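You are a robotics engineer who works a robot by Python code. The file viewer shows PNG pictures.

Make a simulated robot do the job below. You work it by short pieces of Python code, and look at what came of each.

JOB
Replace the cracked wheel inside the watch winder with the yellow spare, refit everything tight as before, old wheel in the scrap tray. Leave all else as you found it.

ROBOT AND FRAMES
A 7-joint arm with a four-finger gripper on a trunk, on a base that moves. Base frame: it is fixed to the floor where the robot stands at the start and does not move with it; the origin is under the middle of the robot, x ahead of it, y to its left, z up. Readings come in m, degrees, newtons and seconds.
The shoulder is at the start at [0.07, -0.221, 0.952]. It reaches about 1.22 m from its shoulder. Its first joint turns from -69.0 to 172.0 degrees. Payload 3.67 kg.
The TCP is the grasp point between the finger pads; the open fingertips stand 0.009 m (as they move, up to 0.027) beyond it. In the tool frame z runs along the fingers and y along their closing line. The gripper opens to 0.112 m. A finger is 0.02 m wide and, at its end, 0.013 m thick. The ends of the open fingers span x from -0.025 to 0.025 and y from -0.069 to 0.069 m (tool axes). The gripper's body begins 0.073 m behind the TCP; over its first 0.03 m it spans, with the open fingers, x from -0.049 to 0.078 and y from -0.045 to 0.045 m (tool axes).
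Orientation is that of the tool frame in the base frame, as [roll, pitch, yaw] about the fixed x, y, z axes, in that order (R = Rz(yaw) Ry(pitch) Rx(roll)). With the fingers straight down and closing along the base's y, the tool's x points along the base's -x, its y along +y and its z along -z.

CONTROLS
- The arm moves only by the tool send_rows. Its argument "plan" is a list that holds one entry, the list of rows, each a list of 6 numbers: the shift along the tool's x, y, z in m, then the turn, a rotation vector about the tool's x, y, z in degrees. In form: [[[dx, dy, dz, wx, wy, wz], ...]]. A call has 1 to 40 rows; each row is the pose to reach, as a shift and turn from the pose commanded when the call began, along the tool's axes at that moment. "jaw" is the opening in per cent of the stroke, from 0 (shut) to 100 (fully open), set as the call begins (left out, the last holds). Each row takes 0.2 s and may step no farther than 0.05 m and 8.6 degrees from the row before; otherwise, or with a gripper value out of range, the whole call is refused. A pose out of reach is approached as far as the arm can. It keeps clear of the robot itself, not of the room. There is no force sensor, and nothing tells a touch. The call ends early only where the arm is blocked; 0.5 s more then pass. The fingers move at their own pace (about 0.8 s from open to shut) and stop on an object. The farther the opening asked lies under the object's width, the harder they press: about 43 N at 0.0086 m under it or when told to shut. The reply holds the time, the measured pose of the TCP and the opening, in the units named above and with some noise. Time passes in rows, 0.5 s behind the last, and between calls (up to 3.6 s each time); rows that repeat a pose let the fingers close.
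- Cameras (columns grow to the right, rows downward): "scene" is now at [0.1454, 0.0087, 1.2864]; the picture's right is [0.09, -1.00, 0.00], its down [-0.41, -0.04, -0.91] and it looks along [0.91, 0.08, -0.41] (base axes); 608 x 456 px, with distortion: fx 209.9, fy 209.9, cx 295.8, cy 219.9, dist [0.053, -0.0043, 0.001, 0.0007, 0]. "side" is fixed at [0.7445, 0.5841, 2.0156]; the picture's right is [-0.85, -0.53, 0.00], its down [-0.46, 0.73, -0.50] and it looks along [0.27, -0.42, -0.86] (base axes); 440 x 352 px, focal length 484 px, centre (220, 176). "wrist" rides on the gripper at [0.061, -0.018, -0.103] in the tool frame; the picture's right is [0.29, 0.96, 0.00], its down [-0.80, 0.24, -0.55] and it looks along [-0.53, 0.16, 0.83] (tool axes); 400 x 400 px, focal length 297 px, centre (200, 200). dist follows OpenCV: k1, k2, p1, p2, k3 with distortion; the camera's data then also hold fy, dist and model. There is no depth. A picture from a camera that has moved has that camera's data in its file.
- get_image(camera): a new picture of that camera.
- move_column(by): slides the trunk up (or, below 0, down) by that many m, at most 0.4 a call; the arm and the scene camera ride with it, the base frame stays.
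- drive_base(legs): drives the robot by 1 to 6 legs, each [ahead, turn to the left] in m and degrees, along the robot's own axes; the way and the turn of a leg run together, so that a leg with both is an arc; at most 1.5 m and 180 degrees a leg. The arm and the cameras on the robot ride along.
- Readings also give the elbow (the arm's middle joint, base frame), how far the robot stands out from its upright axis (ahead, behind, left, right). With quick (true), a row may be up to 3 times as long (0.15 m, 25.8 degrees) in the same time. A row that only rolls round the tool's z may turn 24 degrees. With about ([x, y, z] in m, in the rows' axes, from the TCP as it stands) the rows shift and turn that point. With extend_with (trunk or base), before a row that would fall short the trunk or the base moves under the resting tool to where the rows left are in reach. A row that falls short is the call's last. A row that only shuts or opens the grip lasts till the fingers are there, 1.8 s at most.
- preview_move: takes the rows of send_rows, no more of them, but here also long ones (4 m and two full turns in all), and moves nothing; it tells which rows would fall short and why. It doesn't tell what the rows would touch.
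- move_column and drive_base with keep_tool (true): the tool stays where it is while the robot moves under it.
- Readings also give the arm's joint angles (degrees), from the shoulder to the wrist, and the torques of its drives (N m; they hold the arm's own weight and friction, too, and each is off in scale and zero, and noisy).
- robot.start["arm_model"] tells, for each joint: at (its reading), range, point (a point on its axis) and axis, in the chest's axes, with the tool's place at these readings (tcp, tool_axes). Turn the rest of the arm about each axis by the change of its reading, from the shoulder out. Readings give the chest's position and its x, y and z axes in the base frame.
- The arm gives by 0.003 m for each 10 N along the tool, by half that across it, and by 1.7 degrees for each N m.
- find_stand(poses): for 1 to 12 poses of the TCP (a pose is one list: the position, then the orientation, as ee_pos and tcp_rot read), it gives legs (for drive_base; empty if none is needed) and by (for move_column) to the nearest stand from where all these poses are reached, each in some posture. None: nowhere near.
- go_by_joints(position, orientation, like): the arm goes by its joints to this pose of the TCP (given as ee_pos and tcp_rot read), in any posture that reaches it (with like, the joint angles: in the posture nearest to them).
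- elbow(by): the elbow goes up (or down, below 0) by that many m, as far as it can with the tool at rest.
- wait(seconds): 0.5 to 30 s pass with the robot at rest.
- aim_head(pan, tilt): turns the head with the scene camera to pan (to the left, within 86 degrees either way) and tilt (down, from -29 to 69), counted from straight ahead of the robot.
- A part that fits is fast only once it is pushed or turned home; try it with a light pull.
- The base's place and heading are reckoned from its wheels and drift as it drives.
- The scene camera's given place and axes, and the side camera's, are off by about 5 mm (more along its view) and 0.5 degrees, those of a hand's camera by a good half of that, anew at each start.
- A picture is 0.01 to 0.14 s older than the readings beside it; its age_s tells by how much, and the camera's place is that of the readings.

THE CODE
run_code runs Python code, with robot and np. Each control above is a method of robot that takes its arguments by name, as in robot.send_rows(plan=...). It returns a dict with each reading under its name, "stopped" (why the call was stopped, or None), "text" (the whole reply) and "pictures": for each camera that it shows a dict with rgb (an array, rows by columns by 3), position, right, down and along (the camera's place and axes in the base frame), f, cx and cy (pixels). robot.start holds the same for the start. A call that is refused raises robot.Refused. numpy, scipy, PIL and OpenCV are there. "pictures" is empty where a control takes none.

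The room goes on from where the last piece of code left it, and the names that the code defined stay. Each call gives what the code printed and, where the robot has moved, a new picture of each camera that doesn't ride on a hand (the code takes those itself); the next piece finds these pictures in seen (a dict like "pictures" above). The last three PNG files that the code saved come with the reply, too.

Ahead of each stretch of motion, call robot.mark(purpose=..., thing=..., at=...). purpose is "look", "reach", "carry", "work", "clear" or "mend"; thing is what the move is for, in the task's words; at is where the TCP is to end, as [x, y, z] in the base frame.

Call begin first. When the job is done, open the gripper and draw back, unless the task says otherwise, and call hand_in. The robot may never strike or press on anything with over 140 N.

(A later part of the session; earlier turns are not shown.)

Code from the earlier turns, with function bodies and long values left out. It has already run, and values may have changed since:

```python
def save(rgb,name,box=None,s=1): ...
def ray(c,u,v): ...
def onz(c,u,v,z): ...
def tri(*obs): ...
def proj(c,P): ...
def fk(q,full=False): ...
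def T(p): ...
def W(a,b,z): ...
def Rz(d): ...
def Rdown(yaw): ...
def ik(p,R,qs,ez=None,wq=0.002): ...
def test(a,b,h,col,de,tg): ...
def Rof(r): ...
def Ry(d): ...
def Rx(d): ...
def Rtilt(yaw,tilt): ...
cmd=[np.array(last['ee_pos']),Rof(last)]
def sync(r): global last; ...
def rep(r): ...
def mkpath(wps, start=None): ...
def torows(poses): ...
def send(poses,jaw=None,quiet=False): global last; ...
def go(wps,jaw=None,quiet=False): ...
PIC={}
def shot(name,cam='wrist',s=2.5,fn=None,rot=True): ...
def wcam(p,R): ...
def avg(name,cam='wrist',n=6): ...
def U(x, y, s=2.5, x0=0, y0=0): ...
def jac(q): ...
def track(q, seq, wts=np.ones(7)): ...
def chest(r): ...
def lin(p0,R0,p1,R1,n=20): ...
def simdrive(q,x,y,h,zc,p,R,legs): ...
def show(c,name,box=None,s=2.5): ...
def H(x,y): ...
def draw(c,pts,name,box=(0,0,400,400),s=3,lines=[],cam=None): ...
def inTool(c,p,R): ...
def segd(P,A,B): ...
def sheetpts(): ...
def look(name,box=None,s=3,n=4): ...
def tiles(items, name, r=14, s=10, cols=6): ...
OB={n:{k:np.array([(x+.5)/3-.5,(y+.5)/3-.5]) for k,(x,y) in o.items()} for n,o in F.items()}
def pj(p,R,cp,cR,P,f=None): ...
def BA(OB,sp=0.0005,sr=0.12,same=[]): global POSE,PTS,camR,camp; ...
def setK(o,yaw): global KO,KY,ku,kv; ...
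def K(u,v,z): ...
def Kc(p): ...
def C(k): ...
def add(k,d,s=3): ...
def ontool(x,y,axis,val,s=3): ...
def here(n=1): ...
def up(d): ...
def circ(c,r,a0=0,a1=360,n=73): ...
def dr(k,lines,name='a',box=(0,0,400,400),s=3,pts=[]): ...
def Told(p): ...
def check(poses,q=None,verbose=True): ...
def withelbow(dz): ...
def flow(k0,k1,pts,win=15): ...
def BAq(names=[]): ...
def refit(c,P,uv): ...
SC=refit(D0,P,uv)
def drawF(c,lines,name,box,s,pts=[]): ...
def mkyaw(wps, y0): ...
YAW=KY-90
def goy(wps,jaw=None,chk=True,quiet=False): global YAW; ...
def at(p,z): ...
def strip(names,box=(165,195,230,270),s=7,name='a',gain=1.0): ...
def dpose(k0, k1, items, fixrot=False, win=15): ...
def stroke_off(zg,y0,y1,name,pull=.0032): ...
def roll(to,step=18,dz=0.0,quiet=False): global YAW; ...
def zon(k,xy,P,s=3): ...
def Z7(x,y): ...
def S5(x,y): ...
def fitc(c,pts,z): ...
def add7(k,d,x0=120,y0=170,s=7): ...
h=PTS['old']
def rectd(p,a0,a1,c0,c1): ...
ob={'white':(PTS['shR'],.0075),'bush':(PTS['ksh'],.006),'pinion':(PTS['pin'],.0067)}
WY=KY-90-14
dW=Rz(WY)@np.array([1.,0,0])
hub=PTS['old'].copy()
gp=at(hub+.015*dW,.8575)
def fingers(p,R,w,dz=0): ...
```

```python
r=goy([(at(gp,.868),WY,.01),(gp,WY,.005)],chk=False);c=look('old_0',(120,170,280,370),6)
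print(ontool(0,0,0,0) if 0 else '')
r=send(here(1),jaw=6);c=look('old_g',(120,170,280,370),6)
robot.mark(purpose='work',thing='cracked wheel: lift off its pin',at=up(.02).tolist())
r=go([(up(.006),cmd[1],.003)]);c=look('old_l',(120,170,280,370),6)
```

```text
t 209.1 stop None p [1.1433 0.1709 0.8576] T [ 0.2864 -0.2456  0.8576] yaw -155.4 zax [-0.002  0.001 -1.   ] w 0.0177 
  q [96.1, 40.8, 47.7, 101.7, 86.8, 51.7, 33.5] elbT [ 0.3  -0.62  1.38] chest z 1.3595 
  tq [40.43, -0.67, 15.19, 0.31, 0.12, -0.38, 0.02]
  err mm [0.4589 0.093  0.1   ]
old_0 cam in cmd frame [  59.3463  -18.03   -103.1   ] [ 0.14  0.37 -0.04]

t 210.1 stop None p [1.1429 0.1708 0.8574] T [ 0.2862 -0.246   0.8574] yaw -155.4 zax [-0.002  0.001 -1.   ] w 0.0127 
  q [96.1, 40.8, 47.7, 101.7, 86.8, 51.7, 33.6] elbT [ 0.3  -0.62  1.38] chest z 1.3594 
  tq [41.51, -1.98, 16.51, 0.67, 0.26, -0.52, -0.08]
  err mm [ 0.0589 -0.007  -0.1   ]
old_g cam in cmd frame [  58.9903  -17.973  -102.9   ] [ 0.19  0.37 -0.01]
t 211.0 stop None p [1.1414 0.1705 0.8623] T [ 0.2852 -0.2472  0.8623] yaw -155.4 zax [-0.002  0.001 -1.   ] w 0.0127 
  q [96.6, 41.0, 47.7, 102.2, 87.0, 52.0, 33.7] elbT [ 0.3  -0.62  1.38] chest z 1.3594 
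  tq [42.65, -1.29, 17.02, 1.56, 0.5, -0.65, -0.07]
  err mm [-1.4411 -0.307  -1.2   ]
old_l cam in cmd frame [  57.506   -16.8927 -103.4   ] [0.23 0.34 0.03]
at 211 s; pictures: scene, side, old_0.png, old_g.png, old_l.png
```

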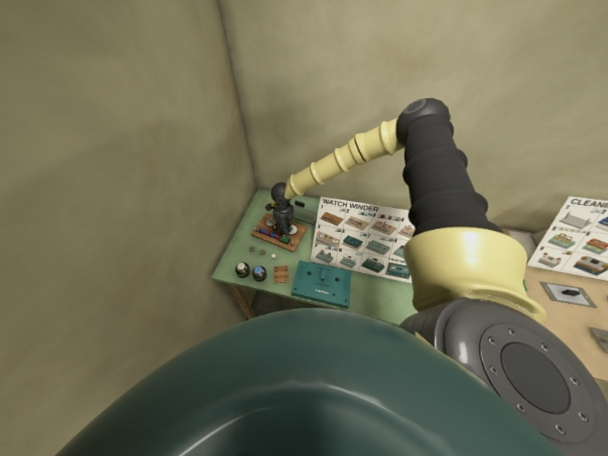

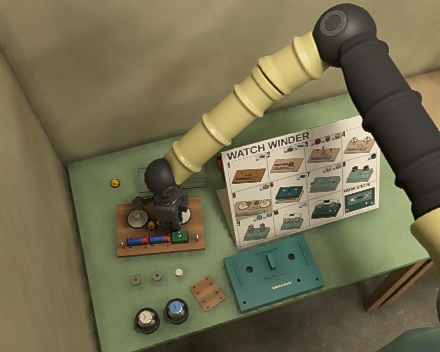

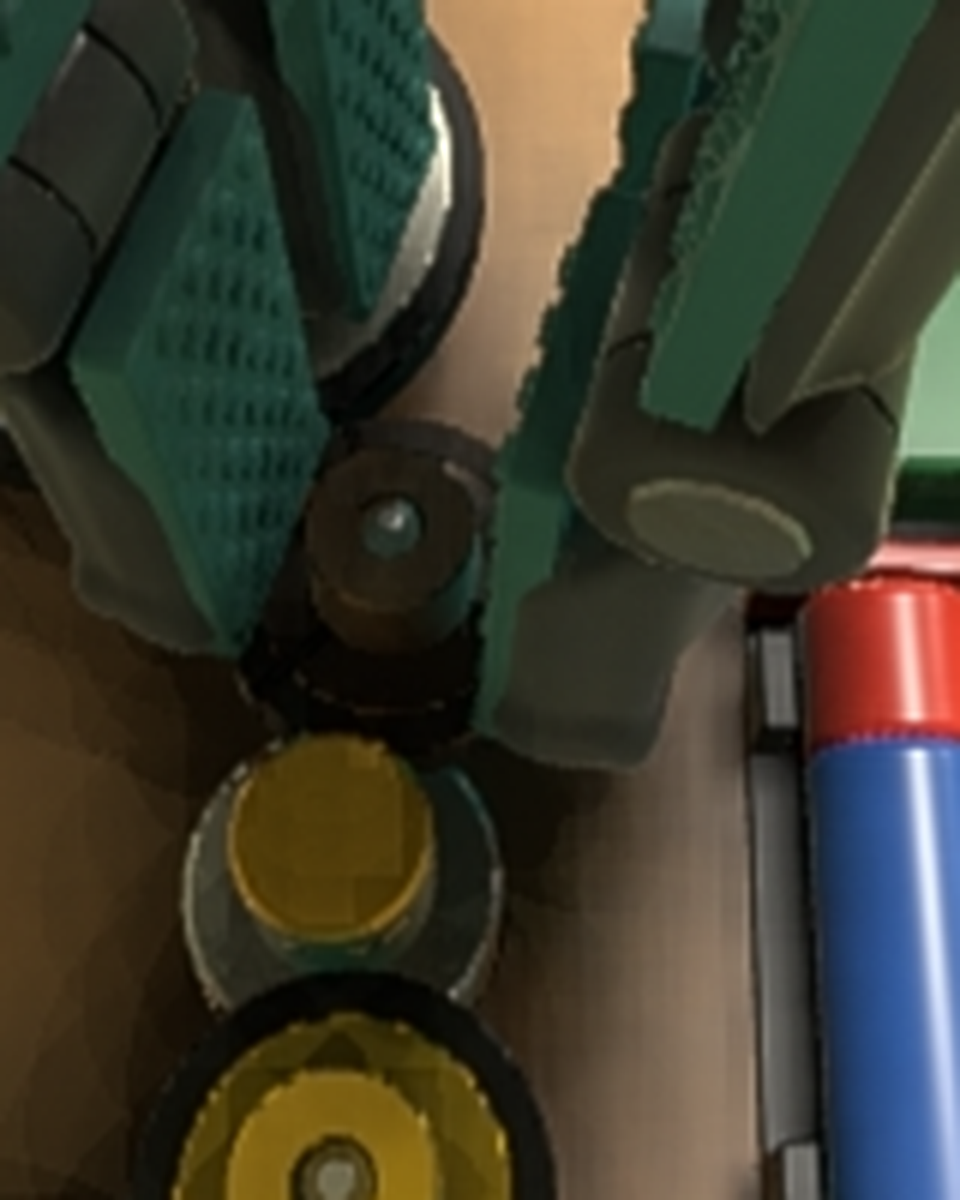

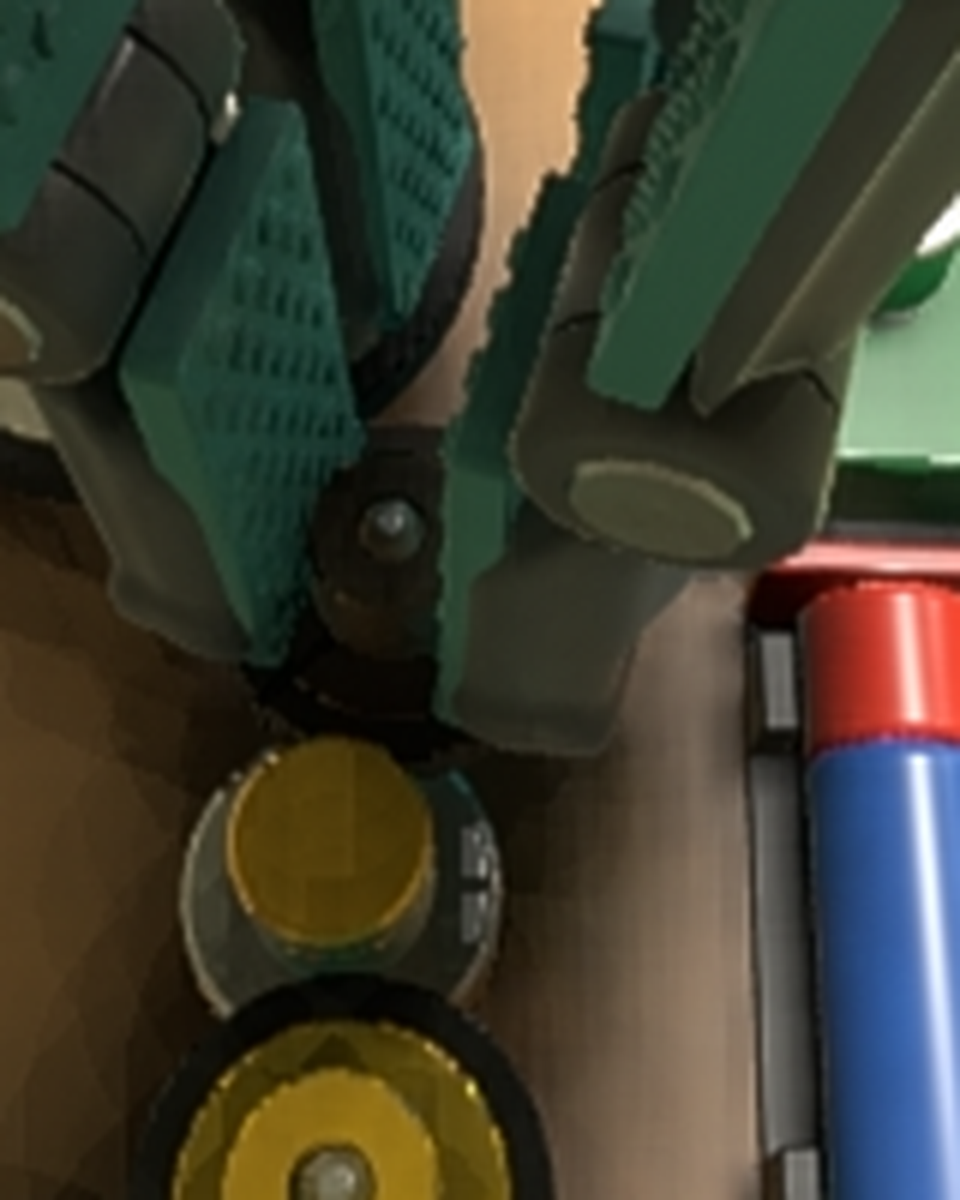

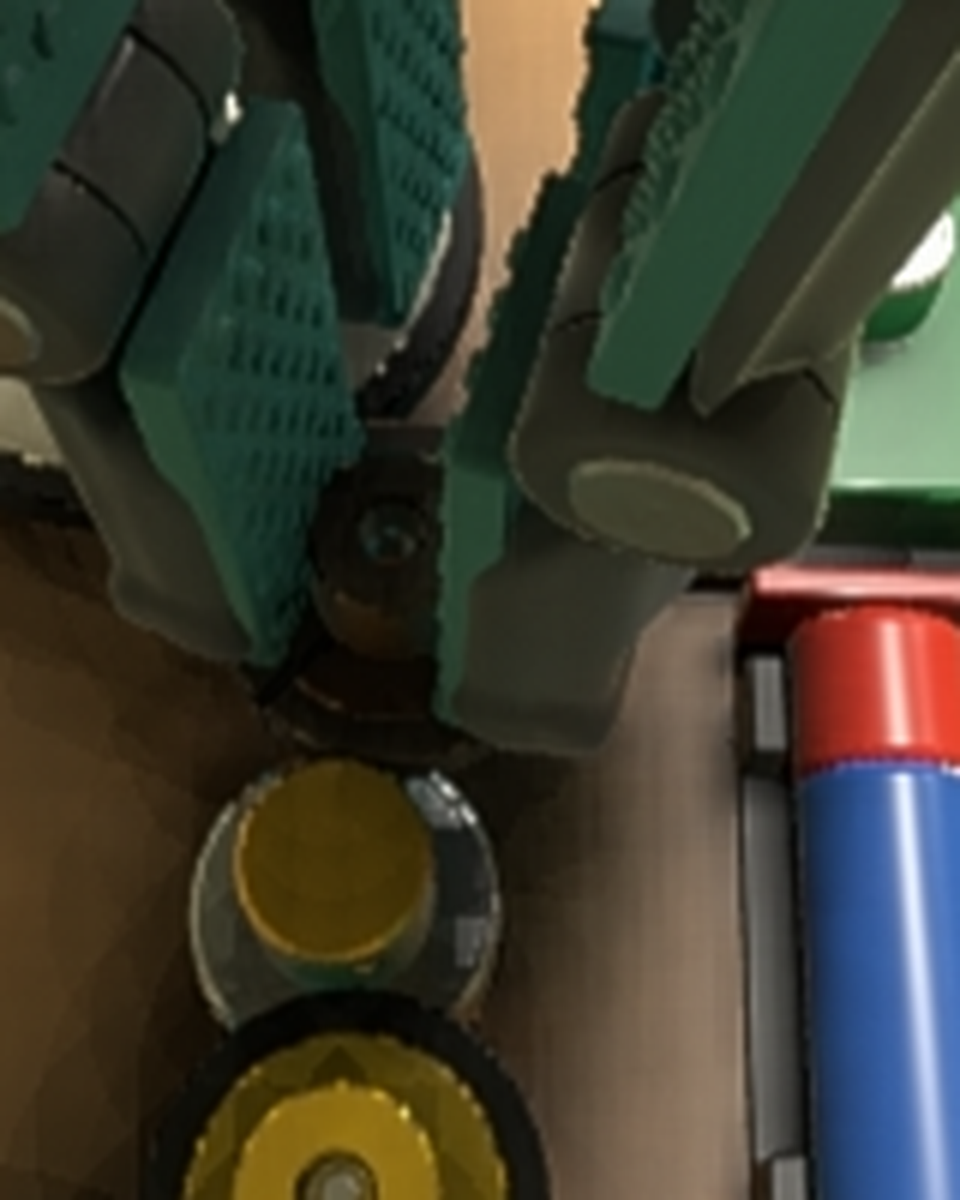

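```python
r=go([(at(gp,.8775),cmd[1],.006)]);c=look('old_u',(120,170,280,370),6)
tr=[tri((C('v2'),*U(*a,3)),(C('v3'),*U(*b,3))) for a,b in [((612,452),(301,391)),((695,519),(492,402)),((823,440),(510,264)),((731,383),(349,245))]]
for p,e in tr: print(T(p),e)
tcen=np.mean([p for p,e in tr],0);print(T(tcen))
for y in (-130,-150,-110):
    tp=W(.422,-.468,.838)
    check(mkyaw([(at(gp,.94),WY,.03,.02),(W(.43,-.3,.945),y,.04,.05),(at(tp,.94),y,.04,.03),(tp,y,.03)],YAW))
```

```text
t 212.3 stop None p [1.1416 0.1707 0.8768] T [ 0.2853 -0.2469  0.8768] yaw -155.4 zax [-0.002  0.001 -1.   ] w 0.0126 
  q [97.8, 41.5, 47.9, 102.9, 87.7, 52.8, 33.3] elbT [ 0.3  -0.63  1.39] chest z 1.3594 
  tq [42.17, -2.05, 16.43, 0.61, 0.44, -0.34, 0.03]
  err mm [-1.2411 -0.107  -0.7   ]
old_u cam in cmd frame [  58.4384  -15.8061 -102.7   ] [0.2  0.27 0.04]
[ 0.461  -0.4274  0.8256] [0.0002, 0.0002]
[ 0.3768 -0.4141  0.8433] [0.003, 0.003]
[ 0.3904 -0.5351  0.8211] [0.0043, 0.0043]
[ 0.4665 -0.5304  0.8245] [0.0008, 0.0008]
[ 0.4237 -0.4767  0.8286]
rows 14 q end [ 97.  61.  44.  96.  89.  50. -18.] margin [ 64.  65.  97.  39.  68.  56. 139.] sheet clear upper/fore/hand [0.14  0.052 0.045] elbow z min 1.37
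rows 14 q end [98. 61. 43. 96. 90. 50.  2.] margin [ 64.  65.  98.  39.  67.  56. 139.] sheet clear upper/fore/hand [0.142 0.052 0.045] elbow z min 1.37
rows 16 q end [ 97.  61.  44.  96.  89.  50. -38.] margin [ 64.  65.  97.  39.  68.  55. 133.] sheet clear upper/fore/hand [0.139 0.052 0.04 ] elbow z min 1.37
at 212 s; pictures: scene, side, old_u.png
```

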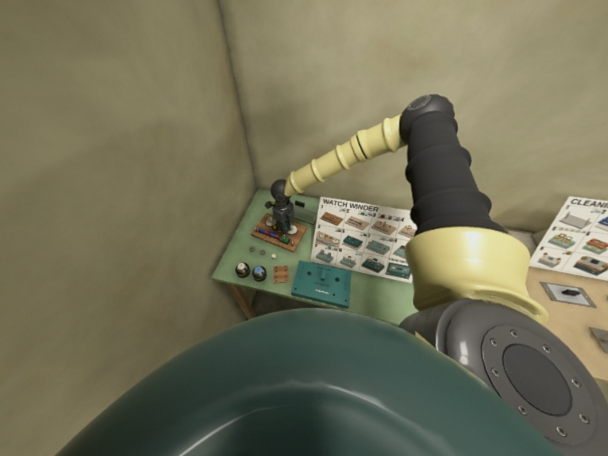

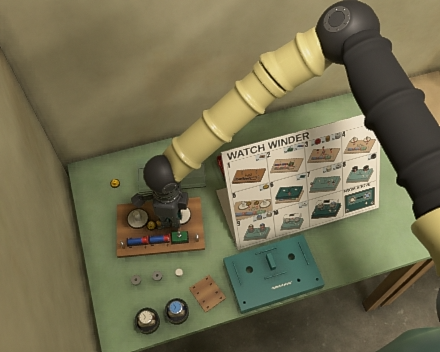

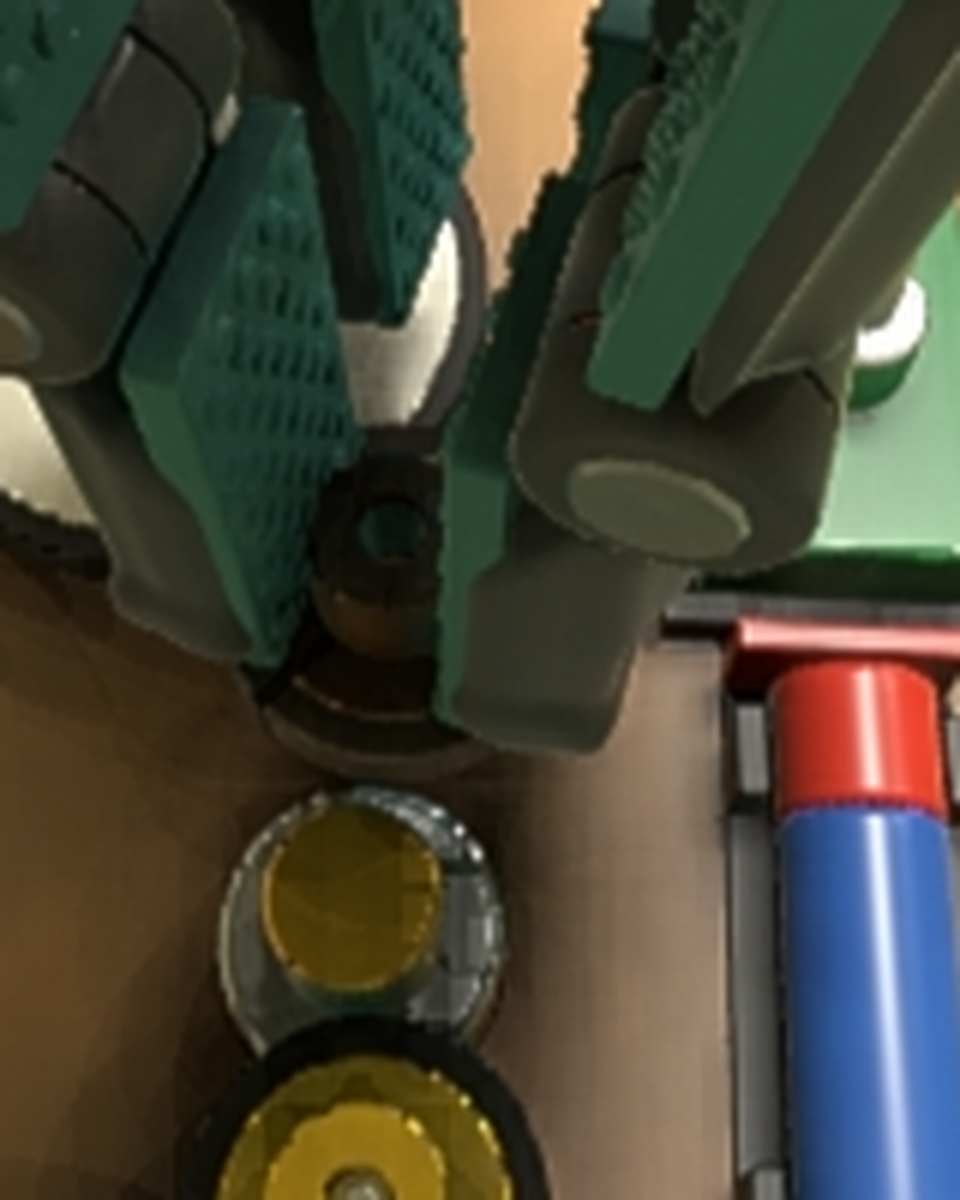

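```python
tp=W(.428,-.476,.838)
robot.mark(purpose='carry',thing='cracked wheel',at=tp.tolist())
r=goy([(at(gp,.945),WY,.03,.025),(W(.44,-.3,.95),-140,.04,.05),(at(tp,.945),-132,.04,.03),(at(tp,.885),-132,.03)]);c=look('tray1')
dr('tray1',[circ(at(tp-.015*Rz(-132)[:,0],.803),.0135)]+fingers(at(tp,.85),Rdown(-132),.022),'a')
```

```text
rows 13 q end [102.  64.  44.  99.  90.  55. -18.] margin [ 64.  65.  97.  39.  67.  55. 139.] sheet clear upper/fore/hand [0.166 0.073 0.051] elbow z min 1.38
t 215.4 stop None p [ 1.1028 -0.0972  0.8827] T [ 0.4272 -0.4774  0.8827] yaw -131.9 zax [ 0.001  0.001 -1.   ] w 0.0126 
  q [102.2, 64.3, 44.0, 98.7, 90.3, 54.7, -18.1] elbT [ 0.26 -0.83  1.38] chest z 1.3565 
  tq [33.38, -6.51, 17.24, -0.89, 0.34, -0.27, 0.03]
  err mm [-1.559  -0.5428 -2.3   ]
tray1 cam in cmd frame [  57.344   -18.7442 -102.9   ] [ 0.18  0.51 -0.14]
at 215 s; pictures: scene, side, tray1.png, a.png
```

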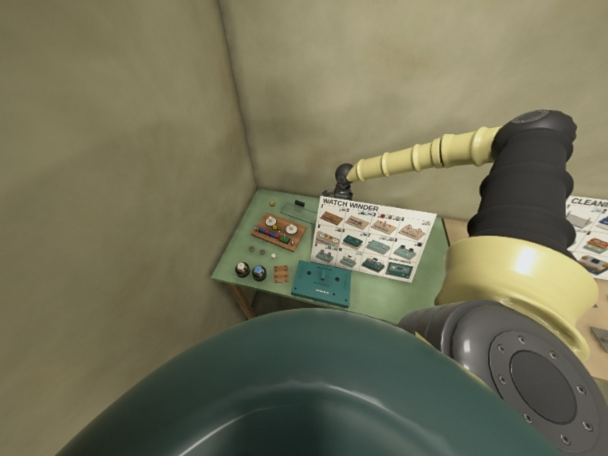

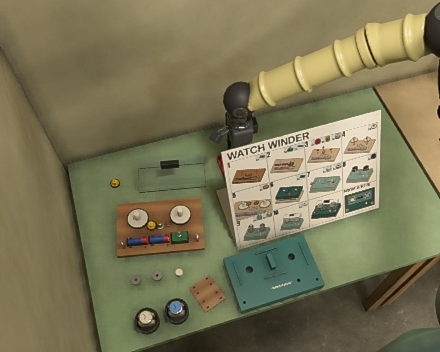

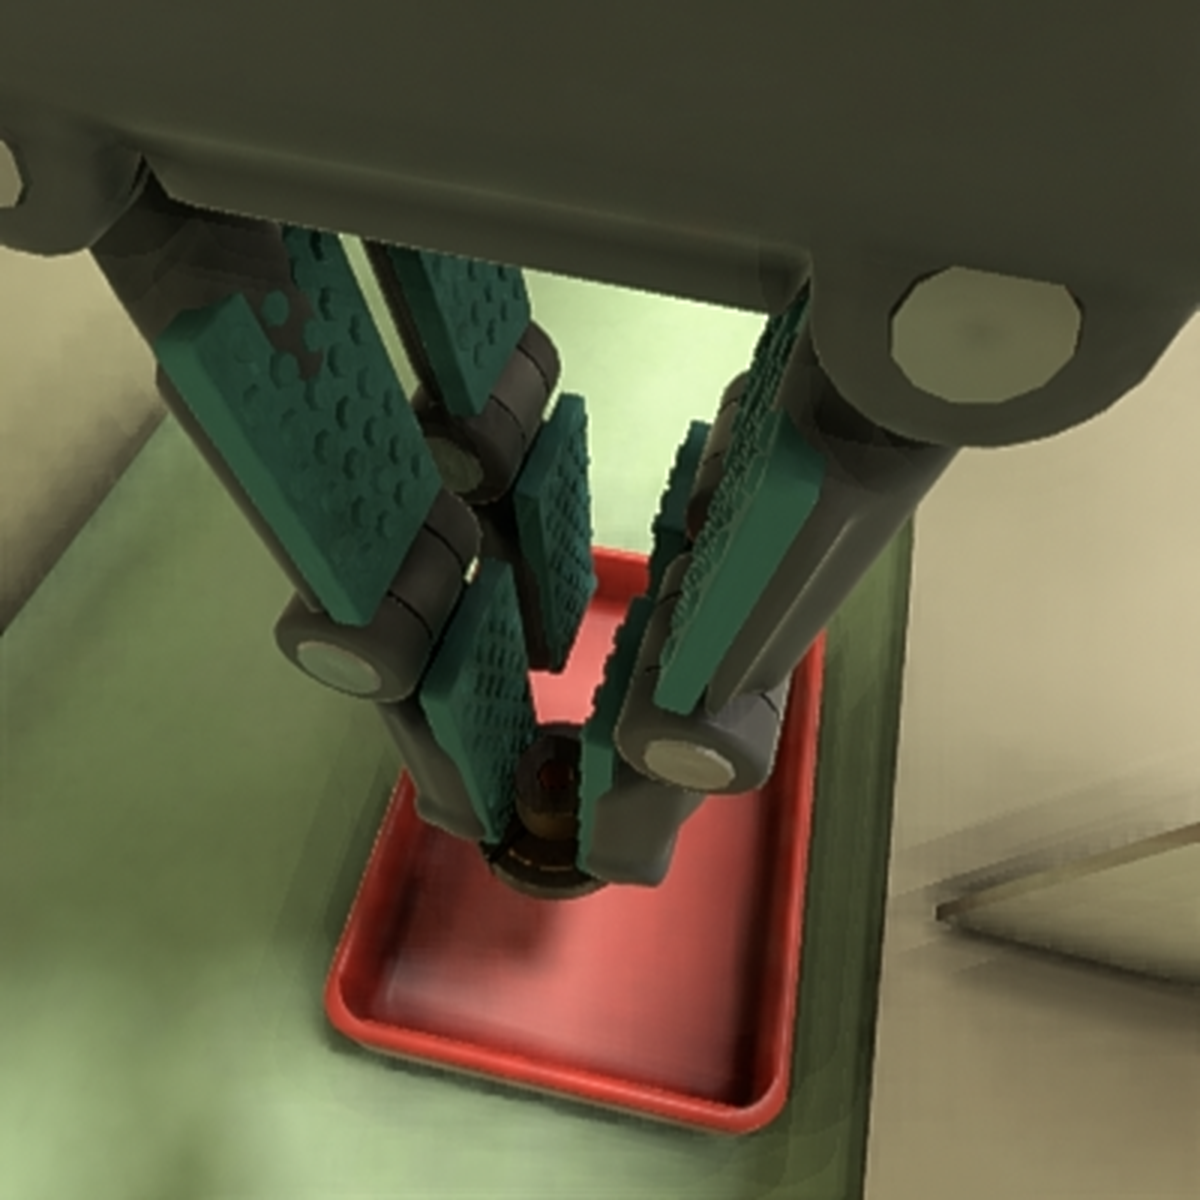

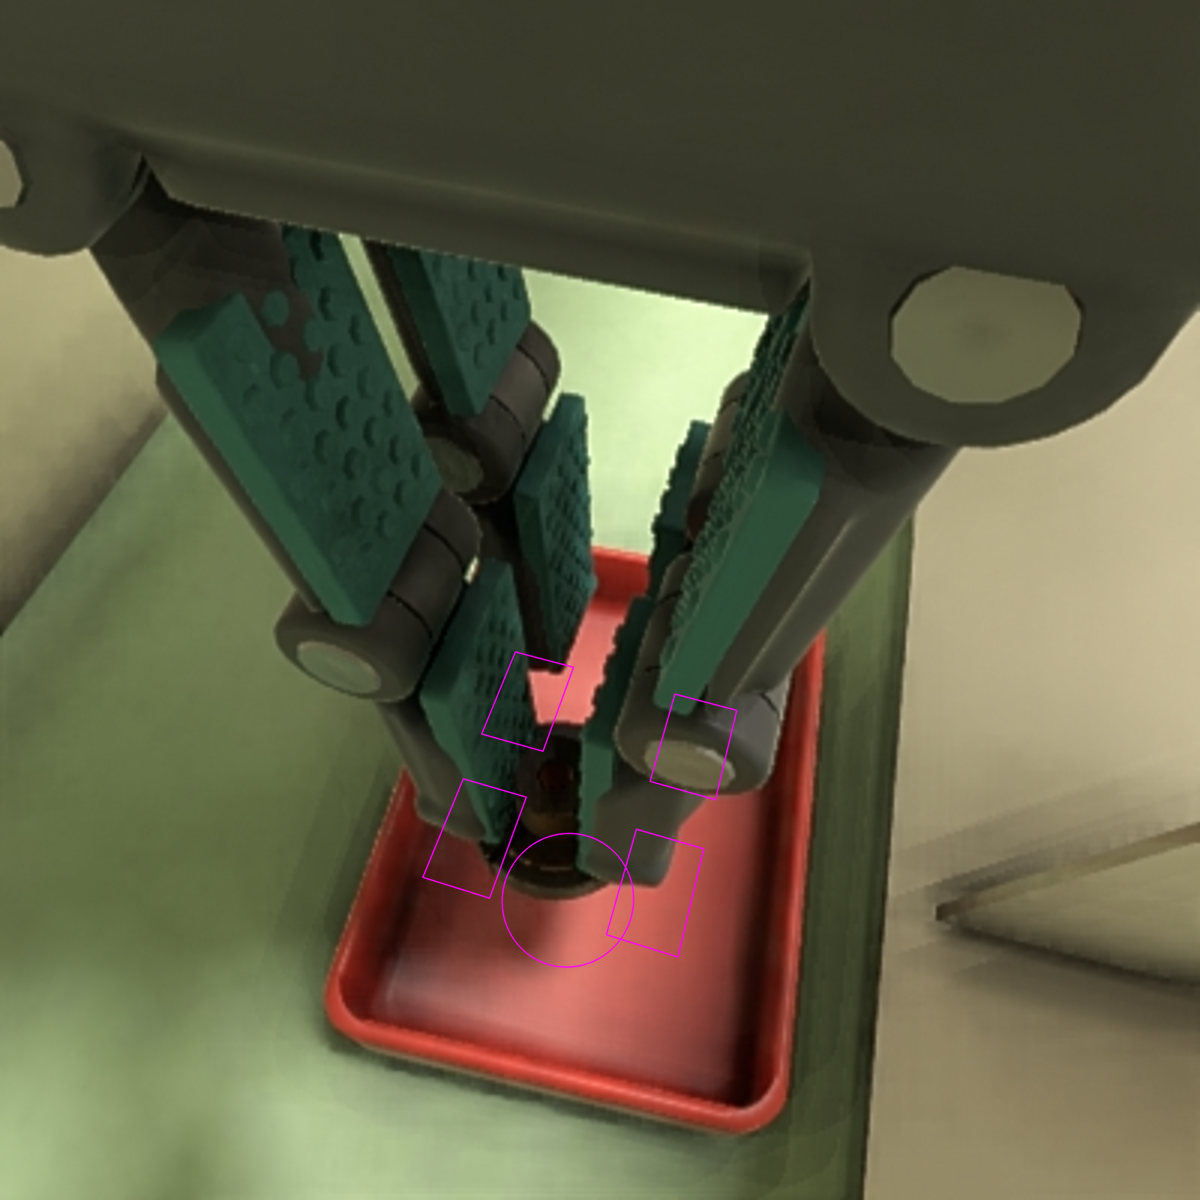

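```python
tp=W(.426,-.476,.8375)
r=goy([(at(tp,.85),-132,.02),(tp,-132,.007)])
robot.mark(purpose='clear',thing='cracked wheel',at=at(tp,.93).tolist())
r=send(here(1),jaw=22);c=look('tray2')
sp=PTS['yel'].copy();sg=at(sp+.015*dW,.834)
robot.mark(purpose='reach',thing='yellow spare wheel',at=sg.tolist())
r=goy([(at(tp,.935),-132,.035,.03),(W(.455,-.3,.94),-143,.045,.05),(at(sg,.93),WY,.04,.04),(at(sg,.865),WY,.03)]);c=look('sp1');
dr('sp1',[circ(sp,.0065),circ(sp-[0,0,.0085],.0134)],'a',(130,200,250,340),9)
```

```text
rows 5 q end [ 98.  62.  44.  96.  90.  50. -17.] margin [ 69.  83. 103.  46.  74.  61. 154.] sheet clear upper/fore/hand [0.139 0.054 0.049] elbow z min 1.37
t 216.7 stop None p [ 1.1025 -0.0964  0.8371] T [ 0.4264 -0.477   0.8371] yaw -131.9 zax [ 0.002  0.003 -1.   ] w 0.0126 
  q [97.9, 61.9, 43.3, 95.9, 89.9, 50.1, -17.7] elbT [ 0.27 -0.81  1.37] chest z 1.3565 
  tq [34.17, -2.29, 15.08, 0.13, 0.18, -0.42, 0.02]
  err mm [-0.3237 -1.0245 -0.4   ]
t 217.2 stop None p [ 1.1028 -0.0956  0.8372] T [ 0.4261 -0.4762  0.8372] yaw -131.9 zax [ 0.002  0.003 -1.   ] w 0.0249 
  q [97.9, 61.9, 43.3, 96.0, 89.9, 50.0, -17.6] elbT [ 0.27 -0.81  1.37] chest z 1.3565 
  tq [32.95, -3.43, 15.26, -0.66, 0.2, -0.3, 0.0]
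  err mm [-0.0237 -0.2245 -0.3   ]
tray2 cam in cmd frame [  57.5749  -17.0206 -104.4   ] [ 0.05  0.61 -0.14]
rows 14 q end [ 90.  29.  54.  65. 107.  58.   5.] margin [ 64.  52.  93.  43.  57.  55. 154.] sheet clear upper/fore/hand [0.138 0.06  0.049] elbow z min 1.33
t 220.7 stop None p [1.3539 0.1396 0.8661] T [ 0.4682 -0.1347  0.8661] yaw -155.3 zax [ 0.002  0.001 -1.   ] w 0.0249 
  q [89.8, 28.5, 54.2, 65.0, 106.7, 57.6, 5.1] elbT [ 0.29 -0.51  1.33] chest z 1.3575 
  tq [53.89, 0.93, 15.04, -4.28, 0.19, -0.48, 0.06]
  err mm [0.5406 0.6046 1.1   ]
sp1 cam in cmd frame [  59.7244  -18.4196 -102.9   ] [ 0.02  0.66 -0.02]
at 221 s; pictures: scene, side, tray2.png, sp1.png, a.png
```

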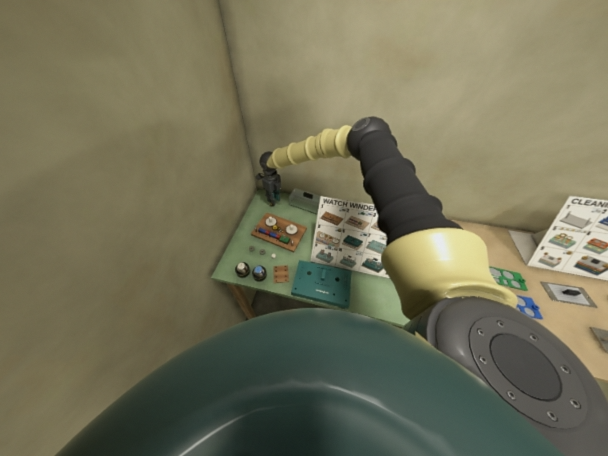

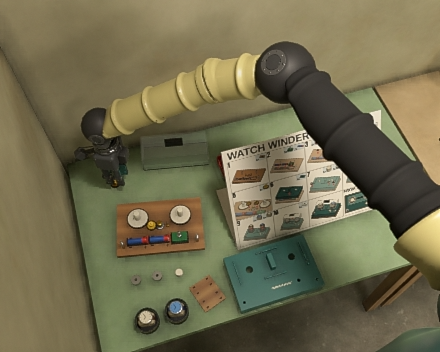

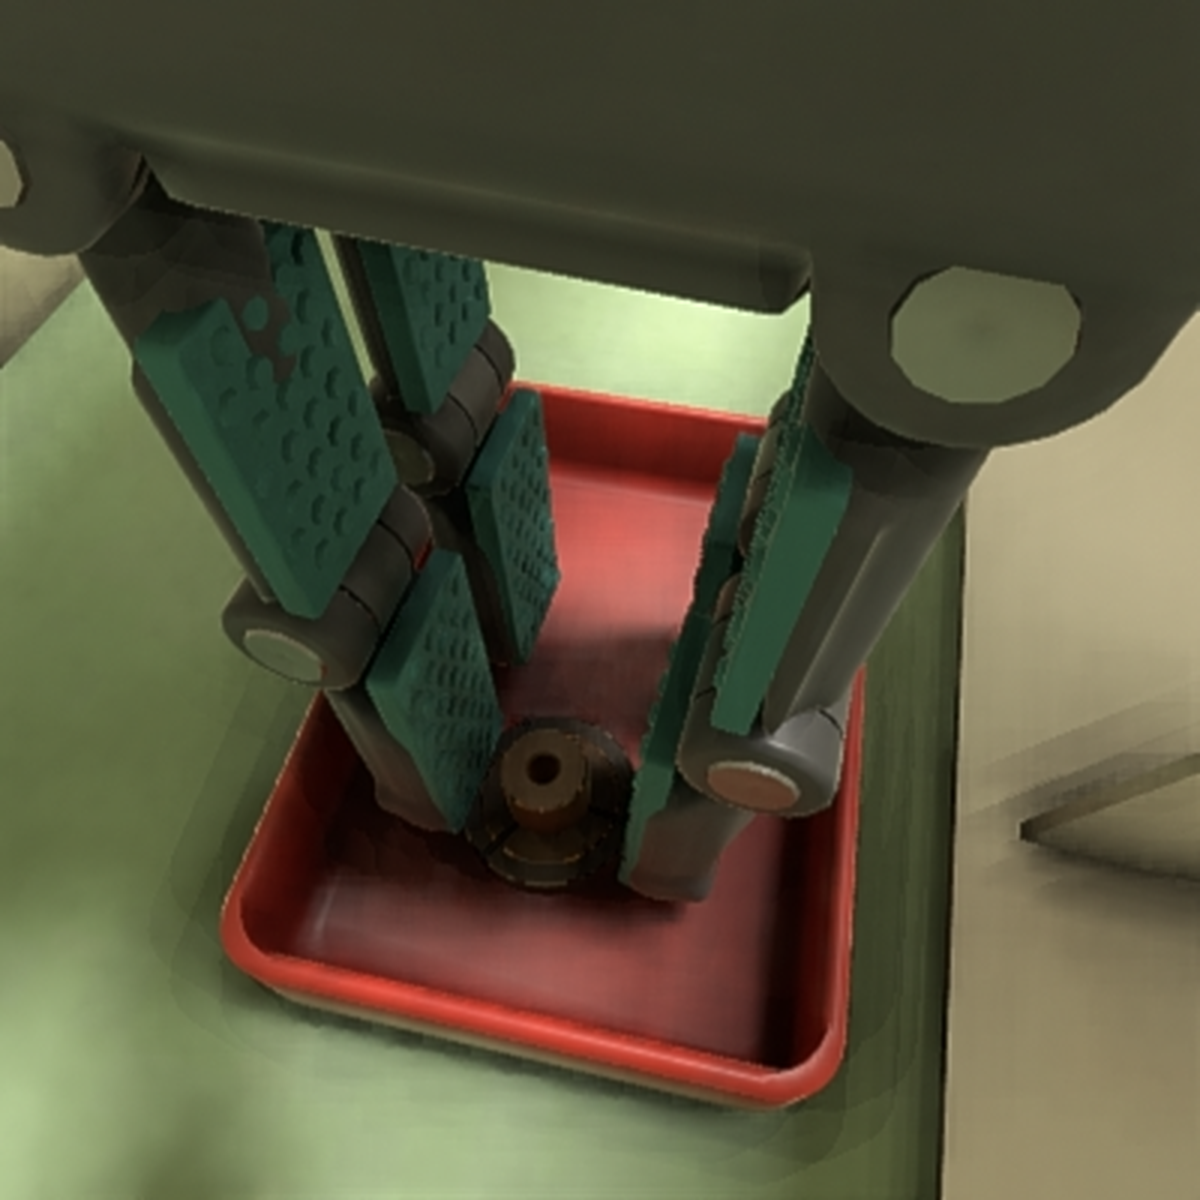

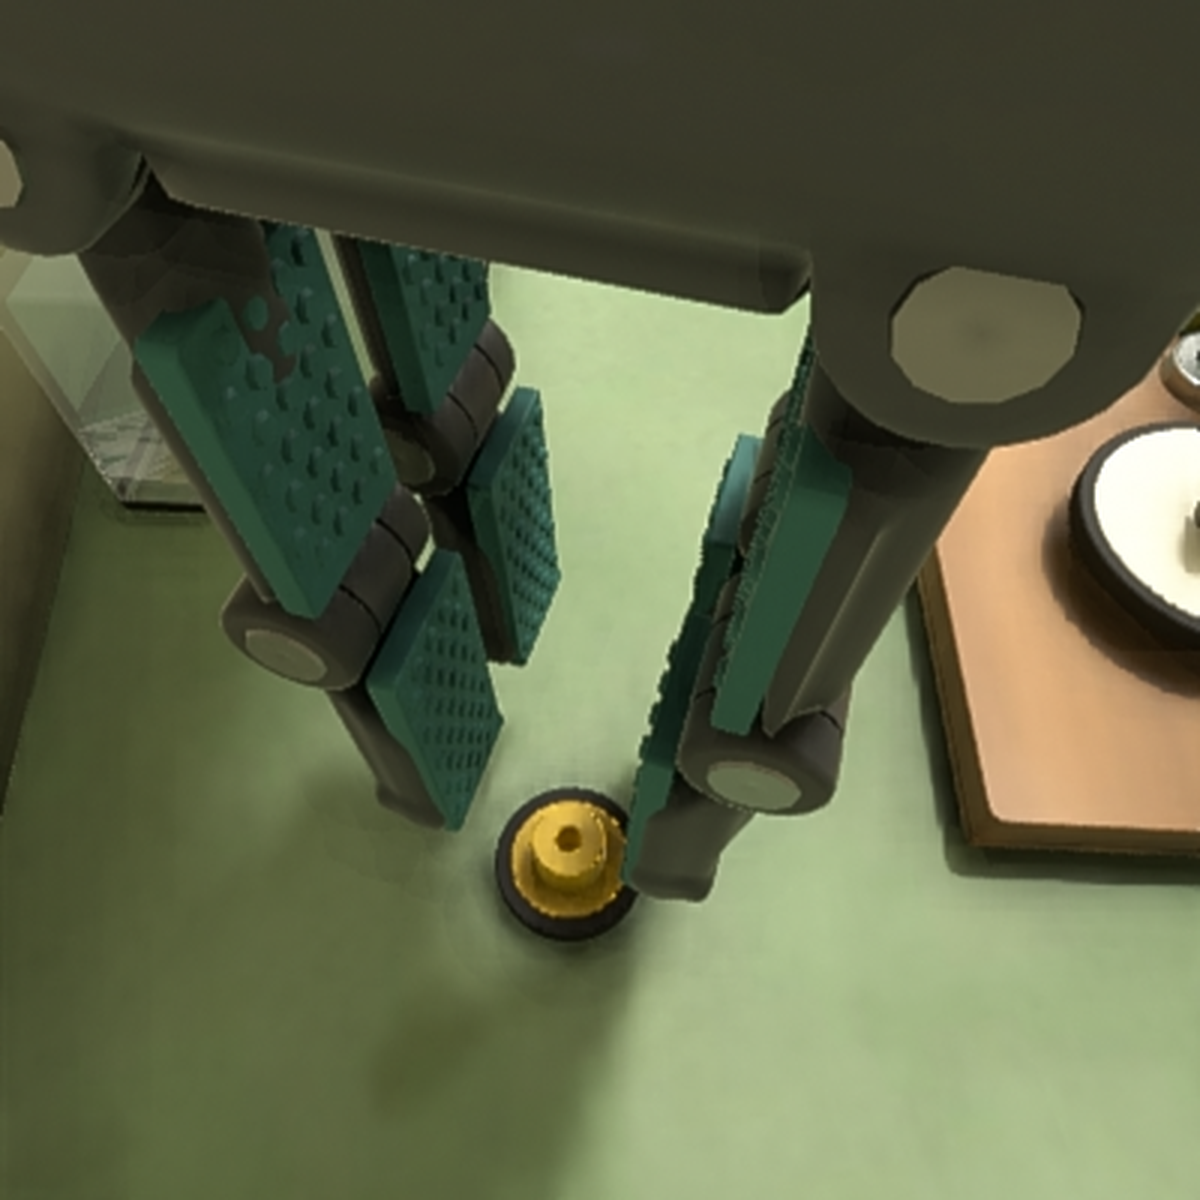

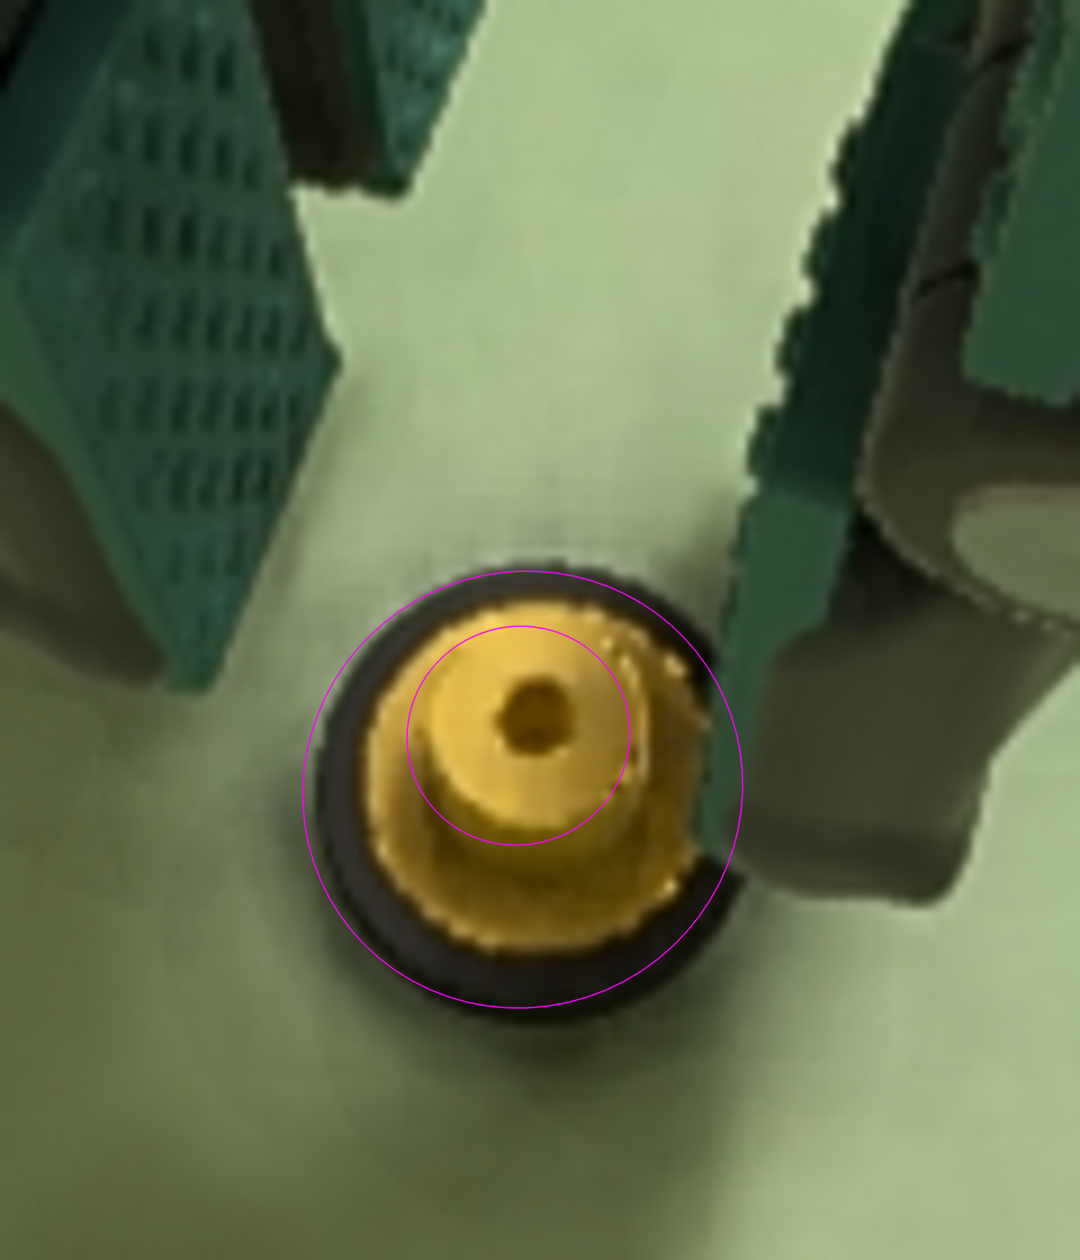

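```python
d=avg('s6','side',6)
save(np.hstack([PIC['s5']['rgb'][110:340,80:300],d['rgb'][110:340,80:300]]),'a.png',None,3.6)
save(d['rgb'][115:200,125:230],'b.png',None,10)
sv=(cmd[0].copy(),cmd[1].copy());cmd[0],cmd[1]=tp,Rdown(-132)
ps_=mkyaw([(at(tp,.935),-132,.035,.03),(W(.455,-.3,.94),-143,.045,.05),(at(sg,.93),WY,.04,.04),(at(sg,.865),WY,.03)],-132);cmd[0],cmd[1]=sv
print(np.array([T(p) for p,R in ps_]).round(3))
print('handle now',T(onz(SC,174,139,.886)),'before',T(onz(SC,169.5,161.5,.886)))
print('spare',T(onz(C('sp1'),*U(536,716,9,130,200),.8164)),T(sp))
```

```text
[[ 0.426 -0.476  0.854]
 [ 0.426 -0.476  0.888]
 [ 0.426 -0.473  0.921]
 [ 0.432 -0.439  0.936]
 [ 0.439 -0.396  0.937]
 [ 0.446 -0.354  0.938]
 [ 0.453 -0.311  0.939]
 [ 0.457 -0.272  0.938]
 [ 0.46  -0.234  0.936]
 [ 0.463 -0.196  0.934]
 [ 0.466 -0.158  0.93 ]
 [ 0.468 -0.137  0.908]
 [ 0.468 -0.136  0.879]
 [ 0.468 -0.136  0.865]]
handle now [ 0.5154 -0.3165  0.886 ] before [ 0.4458 -0.2854  0.886 ]
spare [ 0.4734 -0.1226  0.8164] [ 0.4746 -0.122   0.8158]
at 221 s; pictures: a.png, b.png
```

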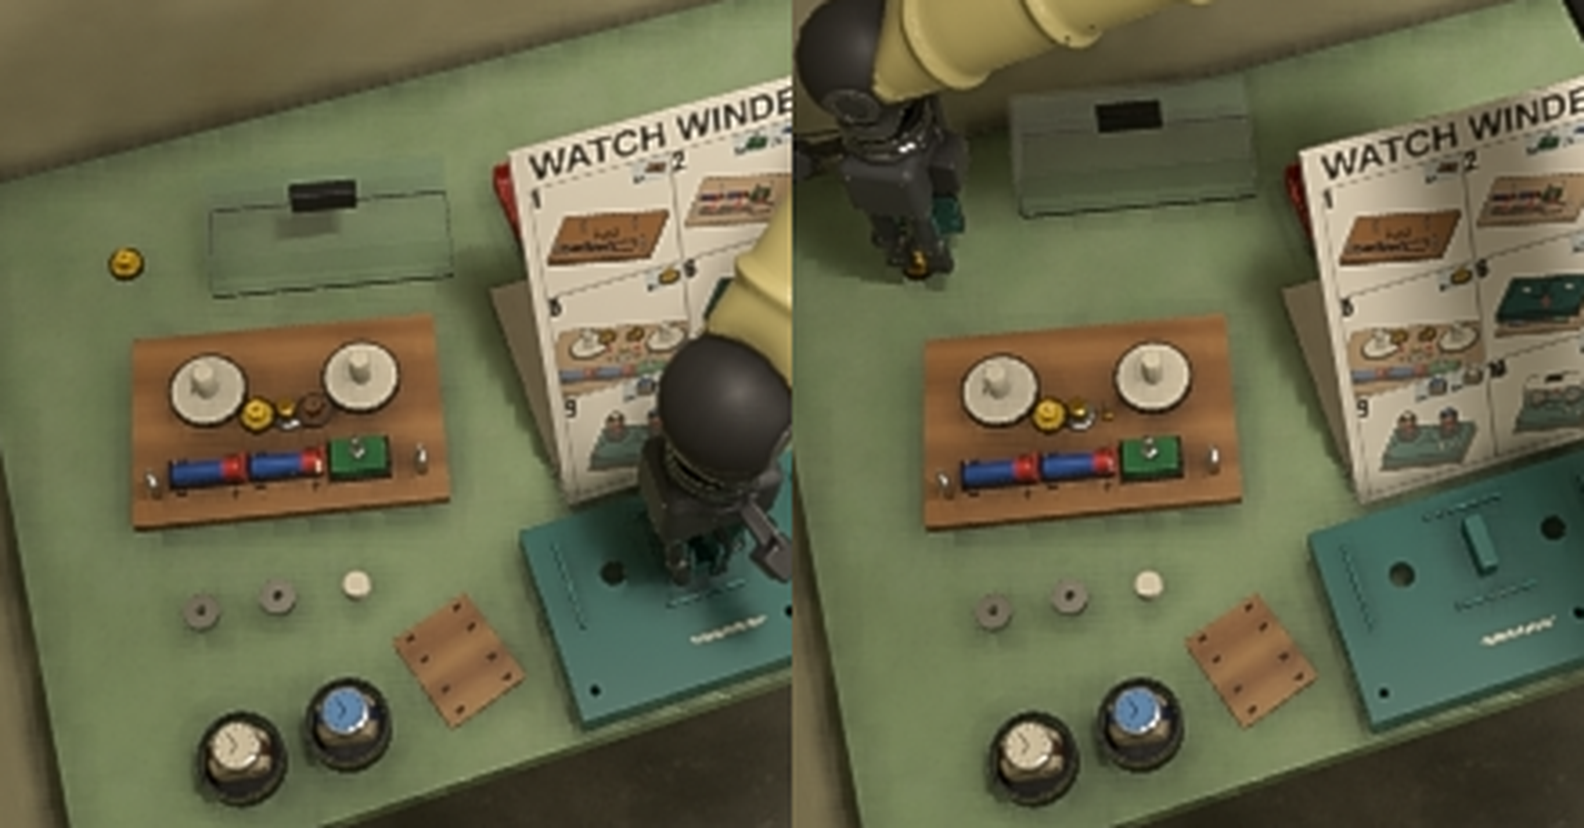

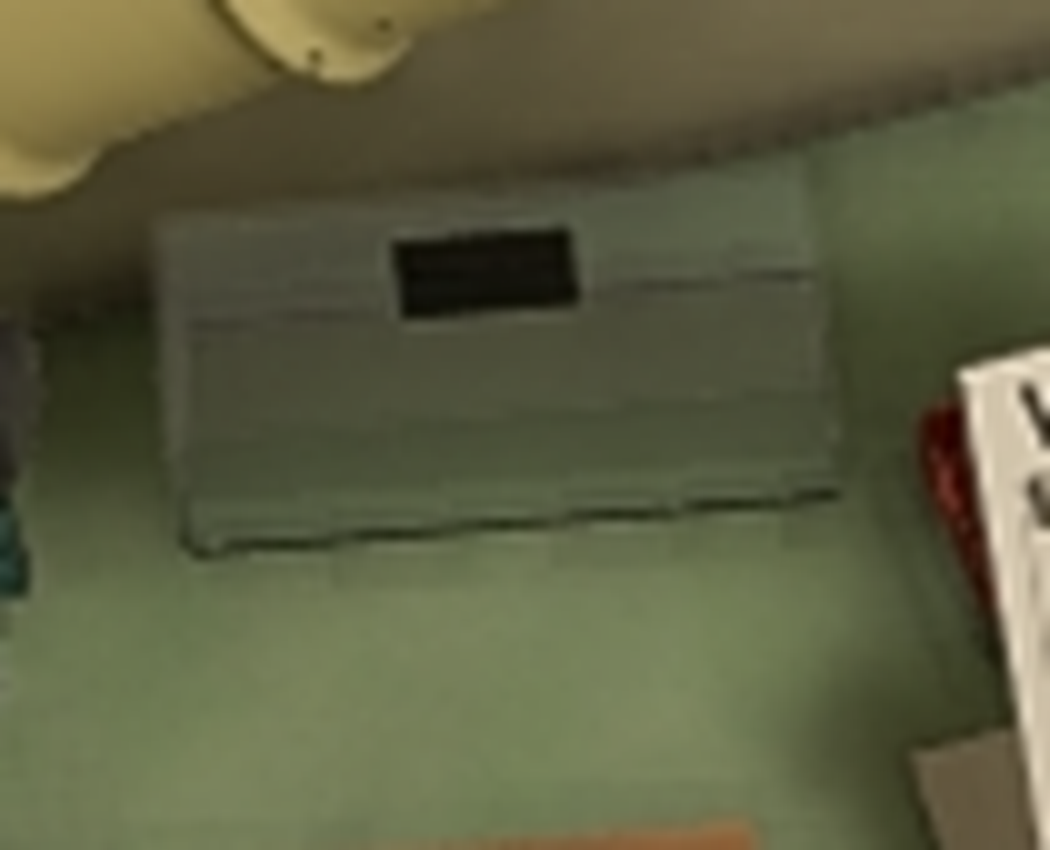

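```python
sp=onz(C('sp1'),*U(536,716,9,130,200),.8160);sg=at(sp+.015*dW,.8335)
robot.mark(purpose='reach',thing='yellow spare wheel',at=sg.tolist())
r=goy([(at(sg,.845),WY,.012),(sg,WY,.006)],jaw=18,chk=False);c=look('sp_0',(120,170,280,370),6)
strip(['old_0','sp_0'],(150,225,220,305),9)
```

```text
t 222.0 stop None p [1.3515 0.1392 0.8328] T [ 0.4666 -0.1366  0.8328] yaw -155.4 zax [ 0.002  0.001 -1.   ] w 0.0194 
  q [87.3, 27.6, 54.1, 62.9, 106.6, 56.1, 4.3] elbT [ 0.29 -0.5   1.31] chest z 1.3575 
  tq [52.24, 0.42, 14.71, -4.25, 0.31, -0.38, 0.02]
  err mm [-0.4743  0.0343 -0.7   ]
sp_0 cam in cmd frame [  58.5457  -17.562  -104.8   ] [ 0.14  0.67 -0.05]
at 222 s; pictures: scene, side, sp_0.png, a.png
```

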